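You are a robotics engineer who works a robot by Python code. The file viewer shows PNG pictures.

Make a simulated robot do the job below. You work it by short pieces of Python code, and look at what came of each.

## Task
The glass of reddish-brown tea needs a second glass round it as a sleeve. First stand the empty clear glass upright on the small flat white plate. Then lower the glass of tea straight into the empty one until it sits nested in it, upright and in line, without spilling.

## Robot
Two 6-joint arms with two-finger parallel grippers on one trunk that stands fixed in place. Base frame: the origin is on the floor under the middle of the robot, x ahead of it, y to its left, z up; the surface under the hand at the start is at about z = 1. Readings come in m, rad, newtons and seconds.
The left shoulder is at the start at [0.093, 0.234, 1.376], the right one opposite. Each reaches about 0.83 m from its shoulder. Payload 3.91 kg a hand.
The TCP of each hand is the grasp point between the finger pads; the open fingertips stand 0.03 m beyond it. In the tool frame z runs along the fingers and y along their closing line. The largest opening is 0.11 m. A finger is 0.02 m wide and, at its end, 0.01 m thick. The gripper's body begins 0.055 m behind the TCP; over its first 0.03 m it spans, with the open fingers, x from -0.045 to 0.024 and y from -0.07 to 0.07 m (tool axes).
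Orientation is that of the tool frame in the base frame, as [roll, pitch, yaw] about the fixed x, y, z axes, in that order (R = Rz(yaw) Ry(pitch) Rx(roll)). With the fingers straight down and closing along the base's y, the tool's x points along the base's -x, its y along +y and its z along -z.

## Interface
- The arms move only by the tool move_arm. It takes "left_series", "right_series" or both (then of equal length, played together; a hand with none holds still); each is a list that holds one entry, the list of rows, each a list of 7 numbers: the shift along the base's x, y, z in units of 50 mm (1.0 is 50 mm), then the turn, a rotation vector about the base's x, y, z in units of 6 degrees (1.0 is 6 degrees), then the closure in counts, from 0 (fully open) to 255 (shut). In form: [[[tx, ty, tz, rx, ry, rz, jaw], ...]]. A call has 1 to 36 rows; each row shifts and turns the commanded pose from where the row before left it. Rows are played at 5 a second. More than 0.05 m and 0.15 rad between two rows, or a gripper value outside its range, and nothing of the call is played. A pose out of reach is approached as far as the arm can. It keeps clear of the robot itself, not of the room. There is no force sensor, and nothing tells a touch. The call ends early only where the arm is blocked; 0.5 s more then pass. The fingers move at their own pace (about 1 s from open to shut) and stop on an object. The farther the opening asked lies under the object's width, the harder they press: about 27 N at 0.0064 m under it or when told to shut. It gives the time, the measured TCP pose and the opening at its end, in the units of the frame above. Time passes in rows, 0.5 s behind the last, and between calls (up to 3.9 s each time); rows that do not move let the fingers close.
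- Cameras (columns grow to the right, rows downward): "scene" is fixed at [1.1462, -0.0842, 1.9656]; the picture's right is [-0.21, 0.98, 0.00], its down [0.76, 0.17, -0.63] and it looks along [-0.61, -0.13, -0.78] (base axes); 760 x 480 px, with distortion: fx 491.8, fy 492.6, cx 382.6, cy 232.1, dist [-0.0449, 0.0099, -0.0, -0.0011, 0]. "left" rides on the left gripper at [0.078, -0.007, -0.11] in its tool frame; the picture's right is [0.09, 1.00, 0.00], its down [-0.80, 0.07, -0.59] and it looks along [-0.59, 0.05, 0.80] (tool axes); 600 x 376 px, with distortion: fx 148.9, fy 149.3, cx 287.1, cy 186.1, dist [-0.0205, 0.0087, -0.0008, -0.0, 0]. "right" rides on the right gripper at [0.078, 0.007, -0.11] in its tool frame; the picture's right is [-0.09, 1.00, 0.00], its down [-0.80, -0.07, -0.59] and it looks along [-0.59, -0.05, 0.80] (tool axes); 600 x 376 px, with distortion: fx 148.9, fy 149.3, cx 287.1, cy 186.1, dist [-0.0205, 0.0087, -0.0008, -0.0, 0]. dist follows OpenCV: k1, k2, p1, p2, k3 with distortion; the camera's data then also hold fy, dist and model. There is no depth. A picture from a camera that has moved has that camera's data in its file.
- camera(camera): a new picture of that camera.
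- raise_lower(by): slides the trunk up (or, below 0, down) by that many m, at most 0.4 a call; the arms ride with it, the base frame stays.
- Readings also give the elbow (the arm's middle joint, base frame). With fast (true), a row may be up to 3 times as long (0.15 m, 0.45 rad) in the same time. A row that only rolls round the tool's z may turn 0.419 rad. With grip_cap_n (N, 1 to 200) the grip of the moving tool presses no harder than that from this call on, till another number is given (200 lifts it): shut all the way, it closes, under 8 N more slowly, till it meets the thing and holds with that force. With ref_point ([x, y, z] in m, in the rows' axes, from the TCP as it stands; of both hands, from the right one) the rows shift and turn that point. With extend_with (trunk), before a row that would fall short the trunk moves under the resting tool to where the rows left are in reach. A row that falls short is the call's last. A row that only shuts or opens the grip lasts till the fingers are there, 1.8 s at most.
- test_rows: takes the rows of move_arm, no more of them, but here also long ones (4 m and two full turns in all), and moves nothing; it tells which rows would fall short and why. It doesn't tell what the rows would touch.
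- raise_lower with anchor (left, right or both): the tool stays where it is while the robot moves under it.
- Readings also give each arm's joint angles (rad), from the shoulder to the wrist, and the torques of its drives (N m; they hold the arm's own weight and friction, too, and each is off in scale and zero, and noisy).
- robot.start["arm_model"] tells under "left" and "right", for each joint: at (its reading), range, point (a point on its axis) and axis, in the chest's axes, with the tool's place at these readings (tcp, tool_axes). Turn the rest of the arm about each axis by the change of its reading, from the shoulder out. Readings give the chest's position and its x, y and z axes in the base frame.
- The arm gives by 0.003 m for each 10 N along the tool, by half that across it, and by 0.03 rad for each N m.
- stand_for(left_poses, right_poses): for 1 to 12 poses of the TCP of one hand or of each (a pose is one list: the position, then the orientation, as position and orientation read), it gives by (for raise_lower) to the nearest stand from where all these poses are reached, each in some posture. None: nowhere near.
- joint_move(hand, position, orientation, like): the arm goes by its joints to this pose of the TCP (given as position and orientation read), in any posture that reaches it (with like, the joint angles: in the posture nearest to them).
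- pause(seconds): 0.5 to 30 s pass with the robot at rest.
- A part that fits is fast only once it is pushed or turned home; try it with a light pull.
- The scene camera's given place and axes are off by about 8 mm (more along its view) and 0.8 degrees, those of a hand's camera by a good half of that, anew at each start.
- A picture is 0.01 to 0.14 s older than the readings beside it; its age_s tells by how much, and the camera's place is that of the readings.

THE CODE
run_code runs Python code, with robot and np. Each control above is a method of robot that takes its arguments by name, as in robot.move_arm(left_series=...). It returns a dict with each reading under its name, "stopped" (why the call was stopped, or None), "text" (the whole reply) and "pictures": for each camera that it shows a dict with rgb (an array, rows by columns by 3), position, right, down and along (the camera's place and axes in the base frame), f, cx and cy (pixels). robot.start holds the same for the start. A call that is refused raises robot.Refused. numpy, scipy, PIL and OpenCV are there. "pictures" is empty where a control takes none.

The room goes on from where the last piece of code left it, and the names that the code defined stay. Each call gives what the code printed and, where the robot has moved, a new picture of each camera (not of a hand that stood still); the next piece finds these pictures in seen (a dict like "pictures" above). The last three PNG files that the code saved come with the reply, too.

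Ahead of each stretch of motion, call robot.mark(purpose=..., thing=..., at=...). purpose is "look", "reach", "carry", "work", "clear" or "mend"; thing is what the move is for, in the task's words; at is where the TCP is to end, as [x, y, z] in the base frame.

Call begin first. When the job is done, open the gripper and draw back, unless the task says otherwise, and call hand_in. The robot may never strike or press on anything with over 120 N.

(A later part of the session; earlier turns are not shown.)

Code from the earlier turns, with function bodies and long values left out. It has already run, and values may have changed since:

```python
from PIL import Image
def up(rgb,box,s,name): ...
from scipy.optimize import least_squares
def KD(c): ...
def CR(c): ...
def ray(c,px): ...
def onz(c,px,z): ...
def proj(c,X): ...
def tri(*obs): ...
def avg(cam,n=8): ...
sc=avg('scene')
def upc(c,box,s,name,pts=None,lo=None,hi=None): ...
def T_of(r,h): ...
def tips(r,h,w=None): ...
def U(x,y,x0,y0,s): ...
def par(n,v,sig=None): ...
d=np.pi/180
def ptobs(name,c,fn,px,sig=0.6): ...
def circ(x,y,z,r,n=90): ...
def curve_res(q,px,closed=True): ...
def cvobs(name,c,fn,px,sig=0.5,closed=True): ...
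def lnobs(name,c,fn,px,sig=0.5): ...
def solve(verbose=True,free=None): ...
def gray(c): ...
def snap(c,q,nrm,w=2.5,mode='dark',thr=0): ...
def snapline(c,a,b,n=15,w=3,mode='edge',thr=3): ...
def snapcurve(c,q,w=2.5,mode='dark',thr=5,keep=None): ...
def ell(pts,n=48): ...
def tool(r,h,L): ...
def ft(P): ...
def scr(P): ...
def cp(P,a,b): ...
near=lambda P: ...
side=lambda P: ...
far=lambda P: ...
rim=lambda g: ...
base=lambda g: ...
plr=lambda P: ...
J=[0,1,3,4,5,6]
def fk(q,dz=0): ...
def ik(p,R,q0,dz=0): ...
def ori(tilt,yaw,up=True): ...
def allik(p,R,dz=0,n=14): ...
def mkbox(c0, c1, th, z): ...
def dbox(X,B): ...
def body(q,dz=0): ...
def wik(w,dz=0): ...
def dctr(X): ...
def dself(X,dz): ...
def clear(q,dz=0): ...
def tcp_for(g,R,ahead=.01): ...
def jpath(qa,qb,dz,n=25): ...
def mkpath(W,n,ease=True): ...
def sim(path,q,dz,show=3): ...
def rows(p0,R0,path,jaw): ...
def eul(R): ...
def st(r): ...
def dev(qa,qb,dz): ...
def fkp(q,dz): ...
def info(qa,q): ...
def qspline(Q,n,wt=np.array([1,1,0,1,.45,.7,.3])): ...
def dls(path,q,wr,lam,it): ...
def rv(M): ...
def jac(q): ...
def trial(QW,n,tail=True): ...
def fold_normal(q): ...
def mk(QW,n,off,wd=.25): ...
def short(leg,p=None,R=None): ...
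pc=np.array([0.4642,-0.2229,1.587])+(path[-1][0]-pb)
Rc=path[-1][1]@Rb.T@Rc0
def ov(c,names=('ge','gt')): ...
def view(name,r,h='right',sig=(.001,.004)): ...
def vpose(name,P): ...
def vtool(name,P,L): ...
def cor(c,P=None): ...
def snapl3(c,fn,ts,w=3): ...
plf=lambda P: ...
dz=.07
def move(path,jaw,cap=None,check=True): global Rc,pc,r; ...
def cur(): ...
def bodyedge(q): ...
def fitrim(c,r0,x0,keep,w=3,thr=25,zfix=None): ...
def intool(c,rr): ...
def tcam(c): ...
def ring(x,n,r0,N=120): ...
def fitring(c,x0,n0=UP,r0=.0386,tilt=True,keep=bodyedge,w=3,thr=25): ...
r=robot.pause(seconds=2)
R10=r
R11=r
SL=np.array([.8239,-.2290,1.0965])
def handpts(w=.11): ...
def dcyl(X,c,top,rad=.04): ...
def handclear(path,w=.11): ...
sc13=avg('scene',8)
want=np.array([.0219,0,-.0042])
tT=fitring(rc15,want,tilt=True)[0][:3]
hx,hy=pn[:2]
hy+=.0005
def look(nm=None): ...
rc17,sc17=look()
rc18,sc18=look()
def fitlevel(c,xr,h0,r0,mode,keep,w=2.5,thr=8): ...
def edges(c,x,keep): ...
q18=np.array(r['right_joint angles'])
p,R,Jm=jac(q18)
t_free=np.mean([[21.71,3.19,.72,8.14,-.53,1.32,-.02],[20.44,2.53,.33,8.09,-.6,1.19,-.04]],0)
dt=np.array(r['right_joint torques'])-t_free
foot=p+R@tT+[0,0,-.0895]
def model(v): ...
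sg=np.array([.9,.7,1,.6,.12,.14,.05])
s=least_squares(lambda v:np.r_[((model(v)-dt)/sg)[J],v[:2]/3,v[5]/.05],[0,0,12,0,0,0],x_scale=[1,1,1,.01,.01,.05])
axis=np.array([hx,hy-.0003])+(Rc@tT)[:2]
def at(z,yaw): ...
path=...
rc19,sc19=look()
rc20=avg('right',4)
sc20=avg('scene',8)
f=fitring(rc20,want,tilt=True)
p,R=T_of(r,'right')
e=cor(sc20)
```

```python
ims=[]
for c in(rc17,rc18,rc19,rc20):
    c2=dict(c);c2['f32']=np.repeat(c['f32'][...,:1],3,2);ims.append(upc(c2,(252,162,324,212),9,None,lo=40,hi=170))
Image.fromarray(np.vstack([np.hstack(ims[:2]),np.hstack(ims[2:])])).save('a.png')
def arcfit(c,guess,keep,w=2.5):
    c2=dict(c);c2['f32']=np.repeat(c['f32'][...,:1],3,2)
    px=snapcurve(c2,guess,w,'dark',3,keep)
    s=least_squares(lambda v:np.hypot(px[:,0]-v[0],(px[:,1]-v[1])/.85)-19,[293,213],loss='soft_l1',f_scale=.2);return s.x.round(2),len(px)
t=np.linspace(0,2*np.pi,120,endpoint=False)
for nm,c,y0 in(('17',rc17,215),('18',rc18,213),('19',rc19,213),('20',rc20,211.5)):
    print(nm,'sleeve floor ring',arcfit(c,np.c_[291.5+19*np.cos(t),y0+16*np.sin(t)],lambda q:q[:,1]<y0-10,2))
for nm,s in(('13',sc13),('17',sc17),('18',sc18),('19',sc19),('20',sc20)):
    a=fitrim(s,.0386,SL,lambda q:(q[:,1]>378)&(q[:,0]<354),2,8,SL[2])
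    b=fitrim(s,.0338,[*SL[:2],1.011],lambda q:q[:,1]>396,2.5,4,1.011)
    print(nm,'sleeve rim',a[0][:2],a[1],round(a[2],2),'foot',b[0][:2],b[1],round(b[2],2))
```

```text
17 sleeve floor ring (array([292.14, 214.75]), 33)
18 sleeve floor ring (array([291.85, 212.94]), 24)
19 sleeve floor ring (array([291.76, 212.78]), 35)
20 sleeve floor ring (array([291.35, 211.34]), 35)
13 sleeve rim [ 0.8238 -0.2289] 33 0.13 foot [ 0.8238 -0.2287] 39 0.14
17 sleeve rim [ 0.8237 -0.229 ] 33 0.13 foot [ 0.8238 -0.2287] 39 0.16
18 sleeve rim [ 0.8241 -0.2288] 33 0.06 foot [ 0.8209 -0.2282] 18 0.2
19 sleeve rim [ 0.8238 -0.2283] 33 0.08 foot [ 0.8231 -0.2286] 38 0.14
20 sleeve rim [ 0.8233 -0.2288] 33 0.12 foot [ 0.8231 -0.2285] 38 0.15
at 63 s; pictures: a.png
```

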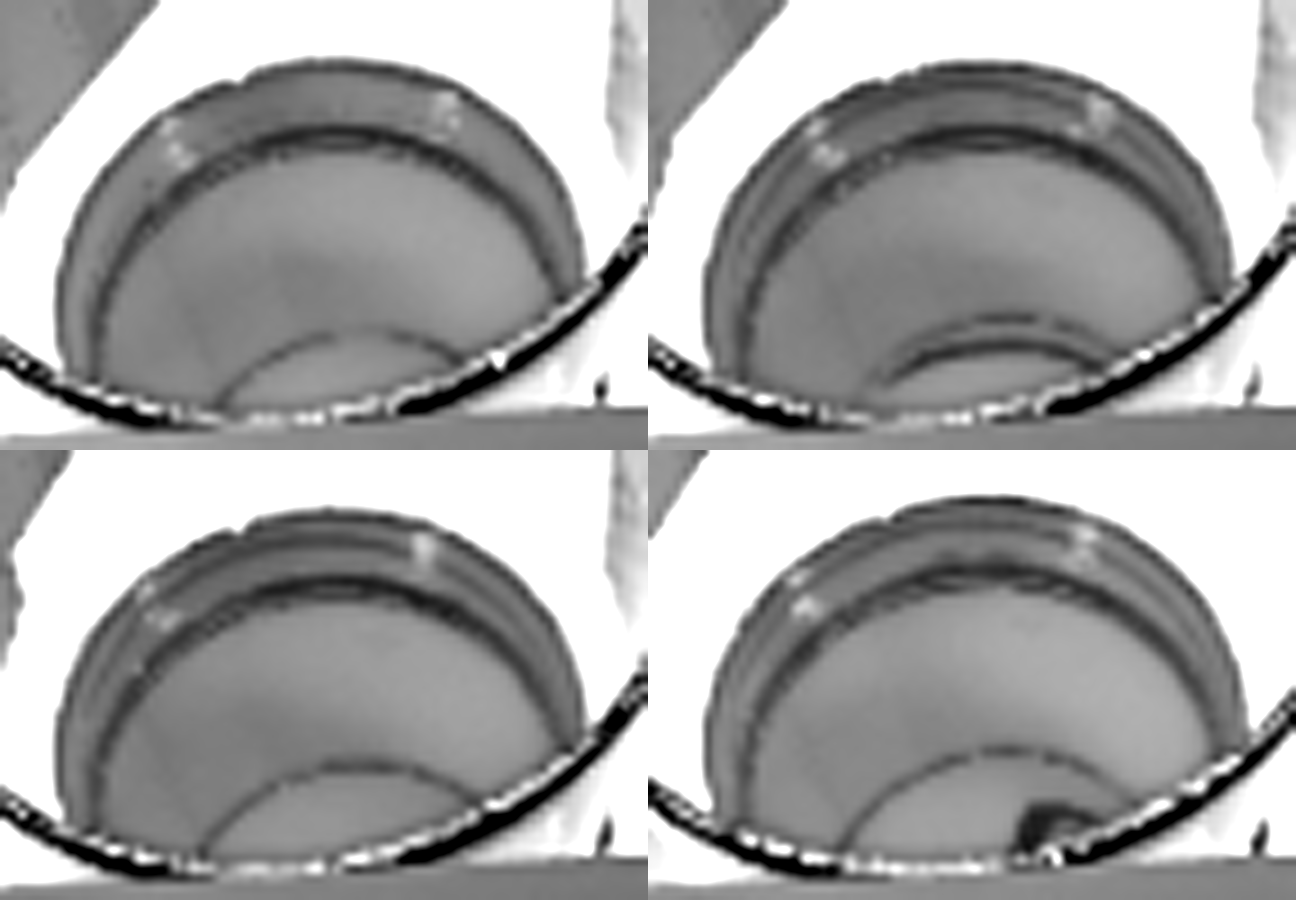

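```python
hv=np.array([np.cos(-19*d),np.sin(-19*d),0])
pe=pc-.14*hv+[0,0,.06]
path=mkpath([cur(),[*(pc-.06*hv+[0,0,.022]),65,-19],[*pe,65,-19]],10)
H=handpts();print('finger gap',min(dcyl(p+H@R.T,[.822,-.229],1.17).min() for p,R in path));sim(path,np.array(r['right_joint angles']),dz,5)
robot.mark(purpose='clear',thing='glass of tea',at=[float(a) for a in pe])
move(path,0);
rc21=avg('right',4);rc21.update(n='right');sc21=avg('scene',8);sc21['n']='scene'
a=fitrim(sc21,.0386,[.822,-.229,1.169],None,2,8,1.169);b=fitrim(sc21,.0386,SL,lambda q:(q[:,1]>378),2,8,SL[2]);print('tea rim',a[0][:2],'sleeve rim',b[0][:2])
p,R=T_of(r,'right');f=fitring(rc21,R.T@(np.array([.822,-.229,1.169])-p),tilt=False);print('tea rim by hand camera',p+R@f[0][:3])
upc(rc21,(225,75,350,205),9,'a.png');upc(sc21,(285,315,410,445),8,'b.png')
dfm=np.abs(sc21['f32']-sc['f32']).mean(2);Image.fromarray(np.clip(dfm*5,0,255).astype(np.uint8)).resize((1140,720)).save('c.png')
```

```text
finger gap 0.013822227110096404
4 [ 0.75  -0.203  1.172] e0.000 [ 0.65 -0.05  0.    1.3  -0.58 -0.94 -2.53] [0.225 0.112 0.063] dq0.10
9 [ 0.687 -0.181  1.205] e0.000 [ 0.52 -0.17  0.    1.63 -0.62 -1.09 -2.7 ] [0.241 0.098 0.028] dq0.02
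max err 0.0000 min clear [0.2185 0.0977 0.0277] max dq 0.12
stopped None t 65.3 p [0.6862, -0.1802, 1.2056] w 0.1098 
 q [0.522, -0.175, 0.0, 1.637, -0.614, -1.098, -2.709] tau [13.42, -1.57, 0.26, 6.15, -0.46, 0.74, -0.04] elbow [0.2659, -0.1612, 1.1505] chest [0.0073, 0.0013, 1.4395]
 aim [ 0.6867 -0.1811  1.2045] off [-0.0005  0.0009  0.0011] turn off [-0.0028  0.0057  0.001 ]
tea rim [ 0.8221 -0.2294] sleeve rim [ 0.8234 -0.2287]
tea rim by hand camera [ 0.8196 -0.227   1.172 ]
at 65 s; pictures: scene, right, a.png, b.png, c.png
```

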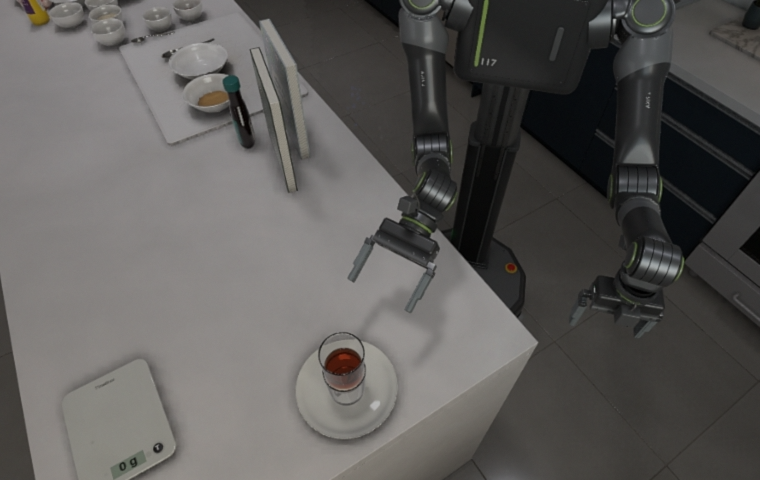

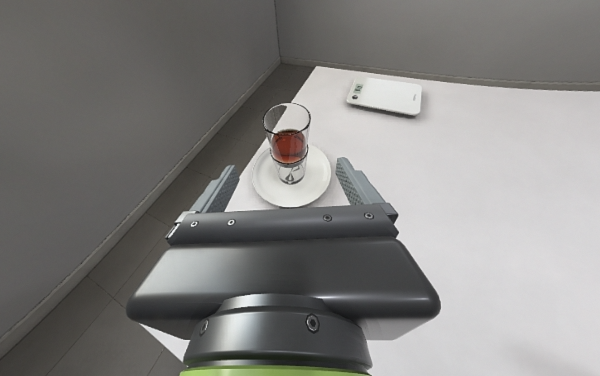

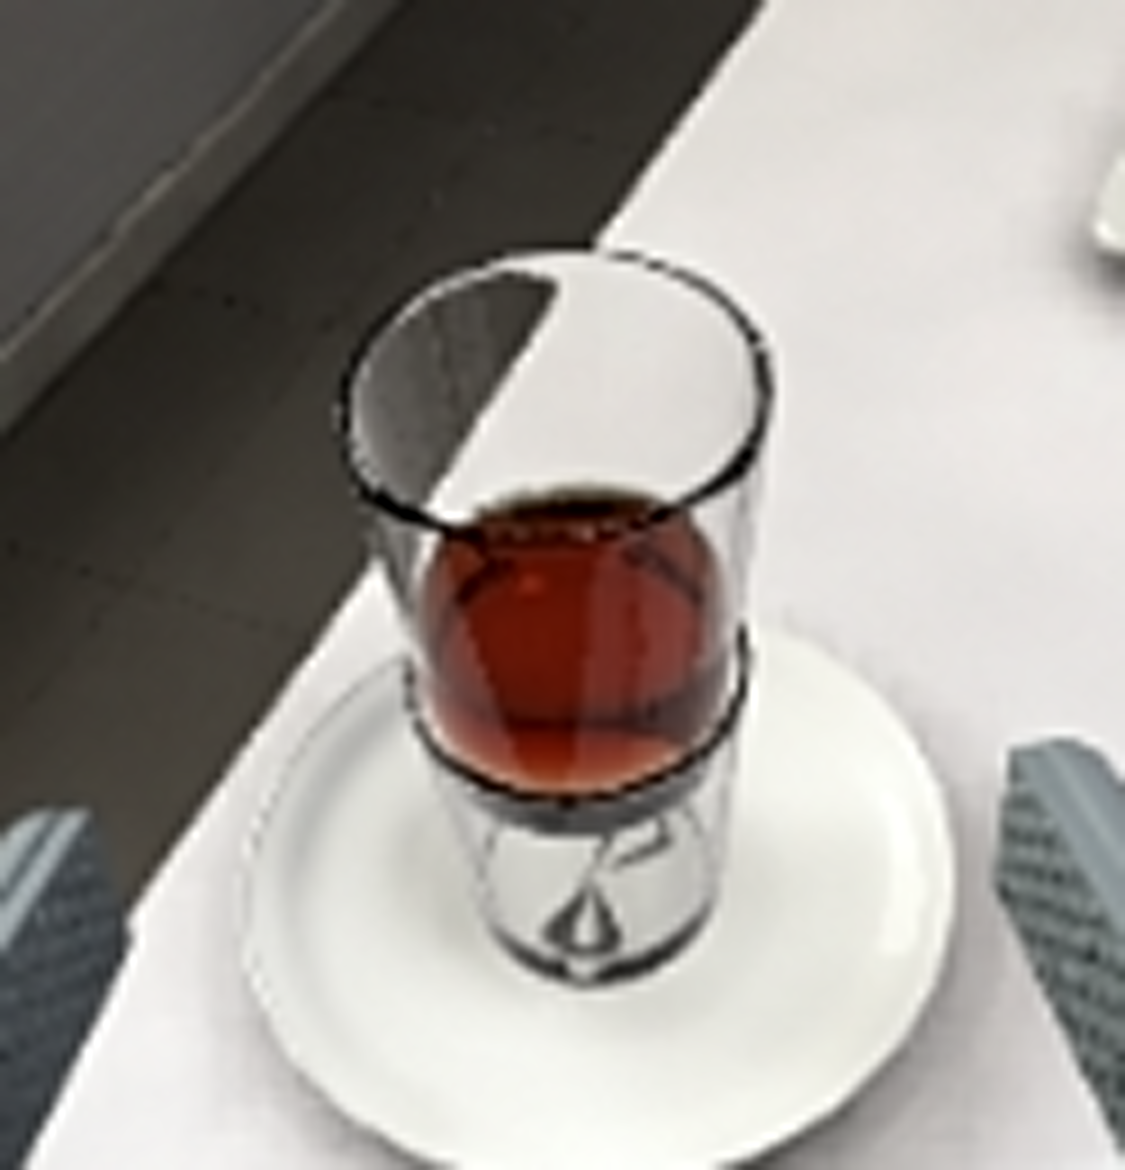

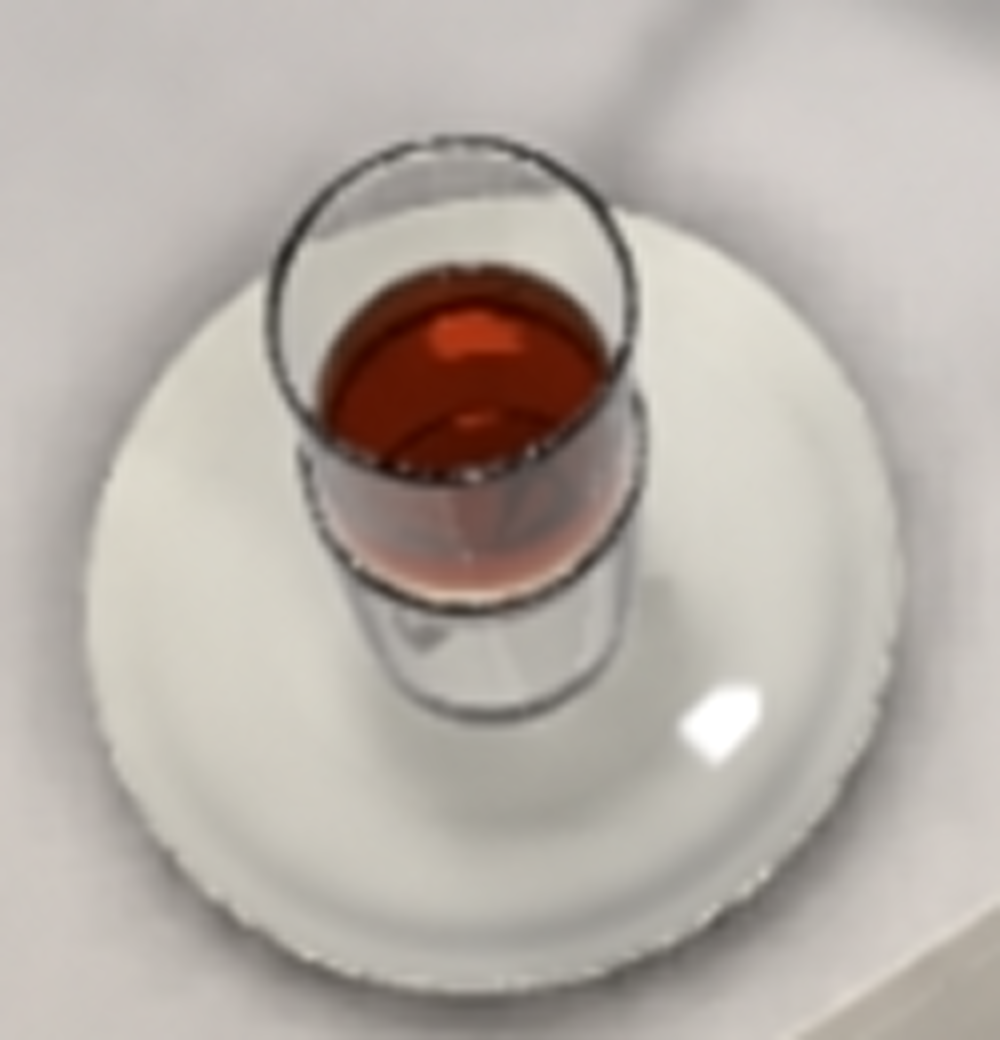

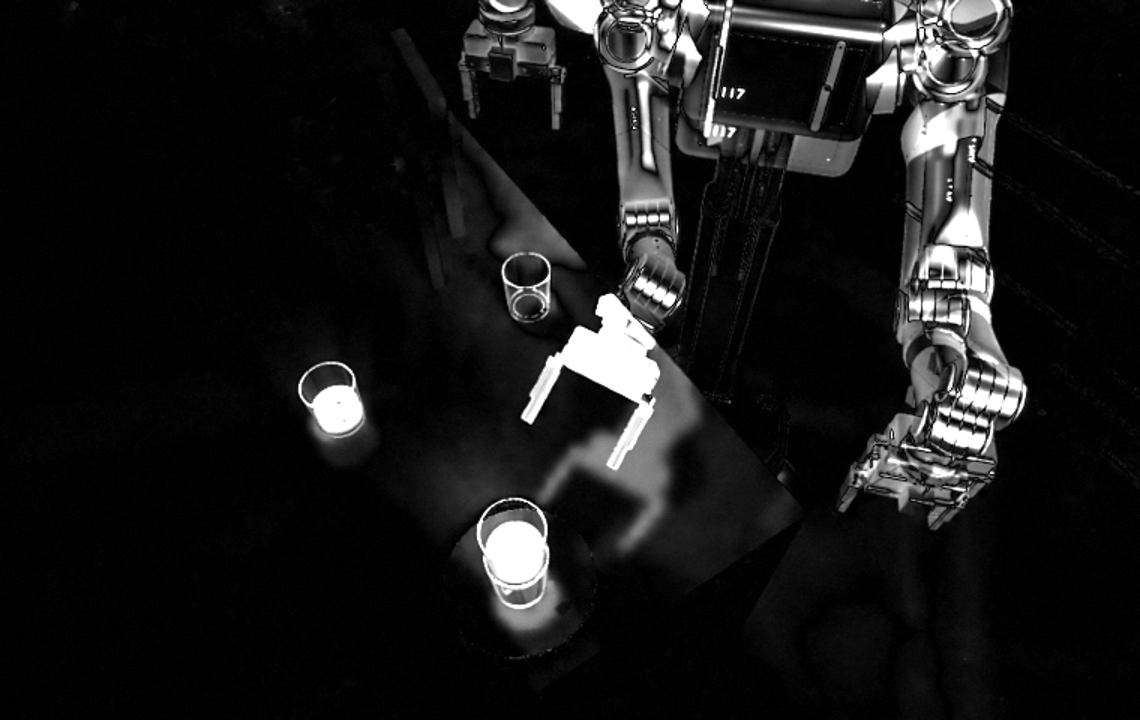

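Request:
hand_in()

```text
Handed in.
```

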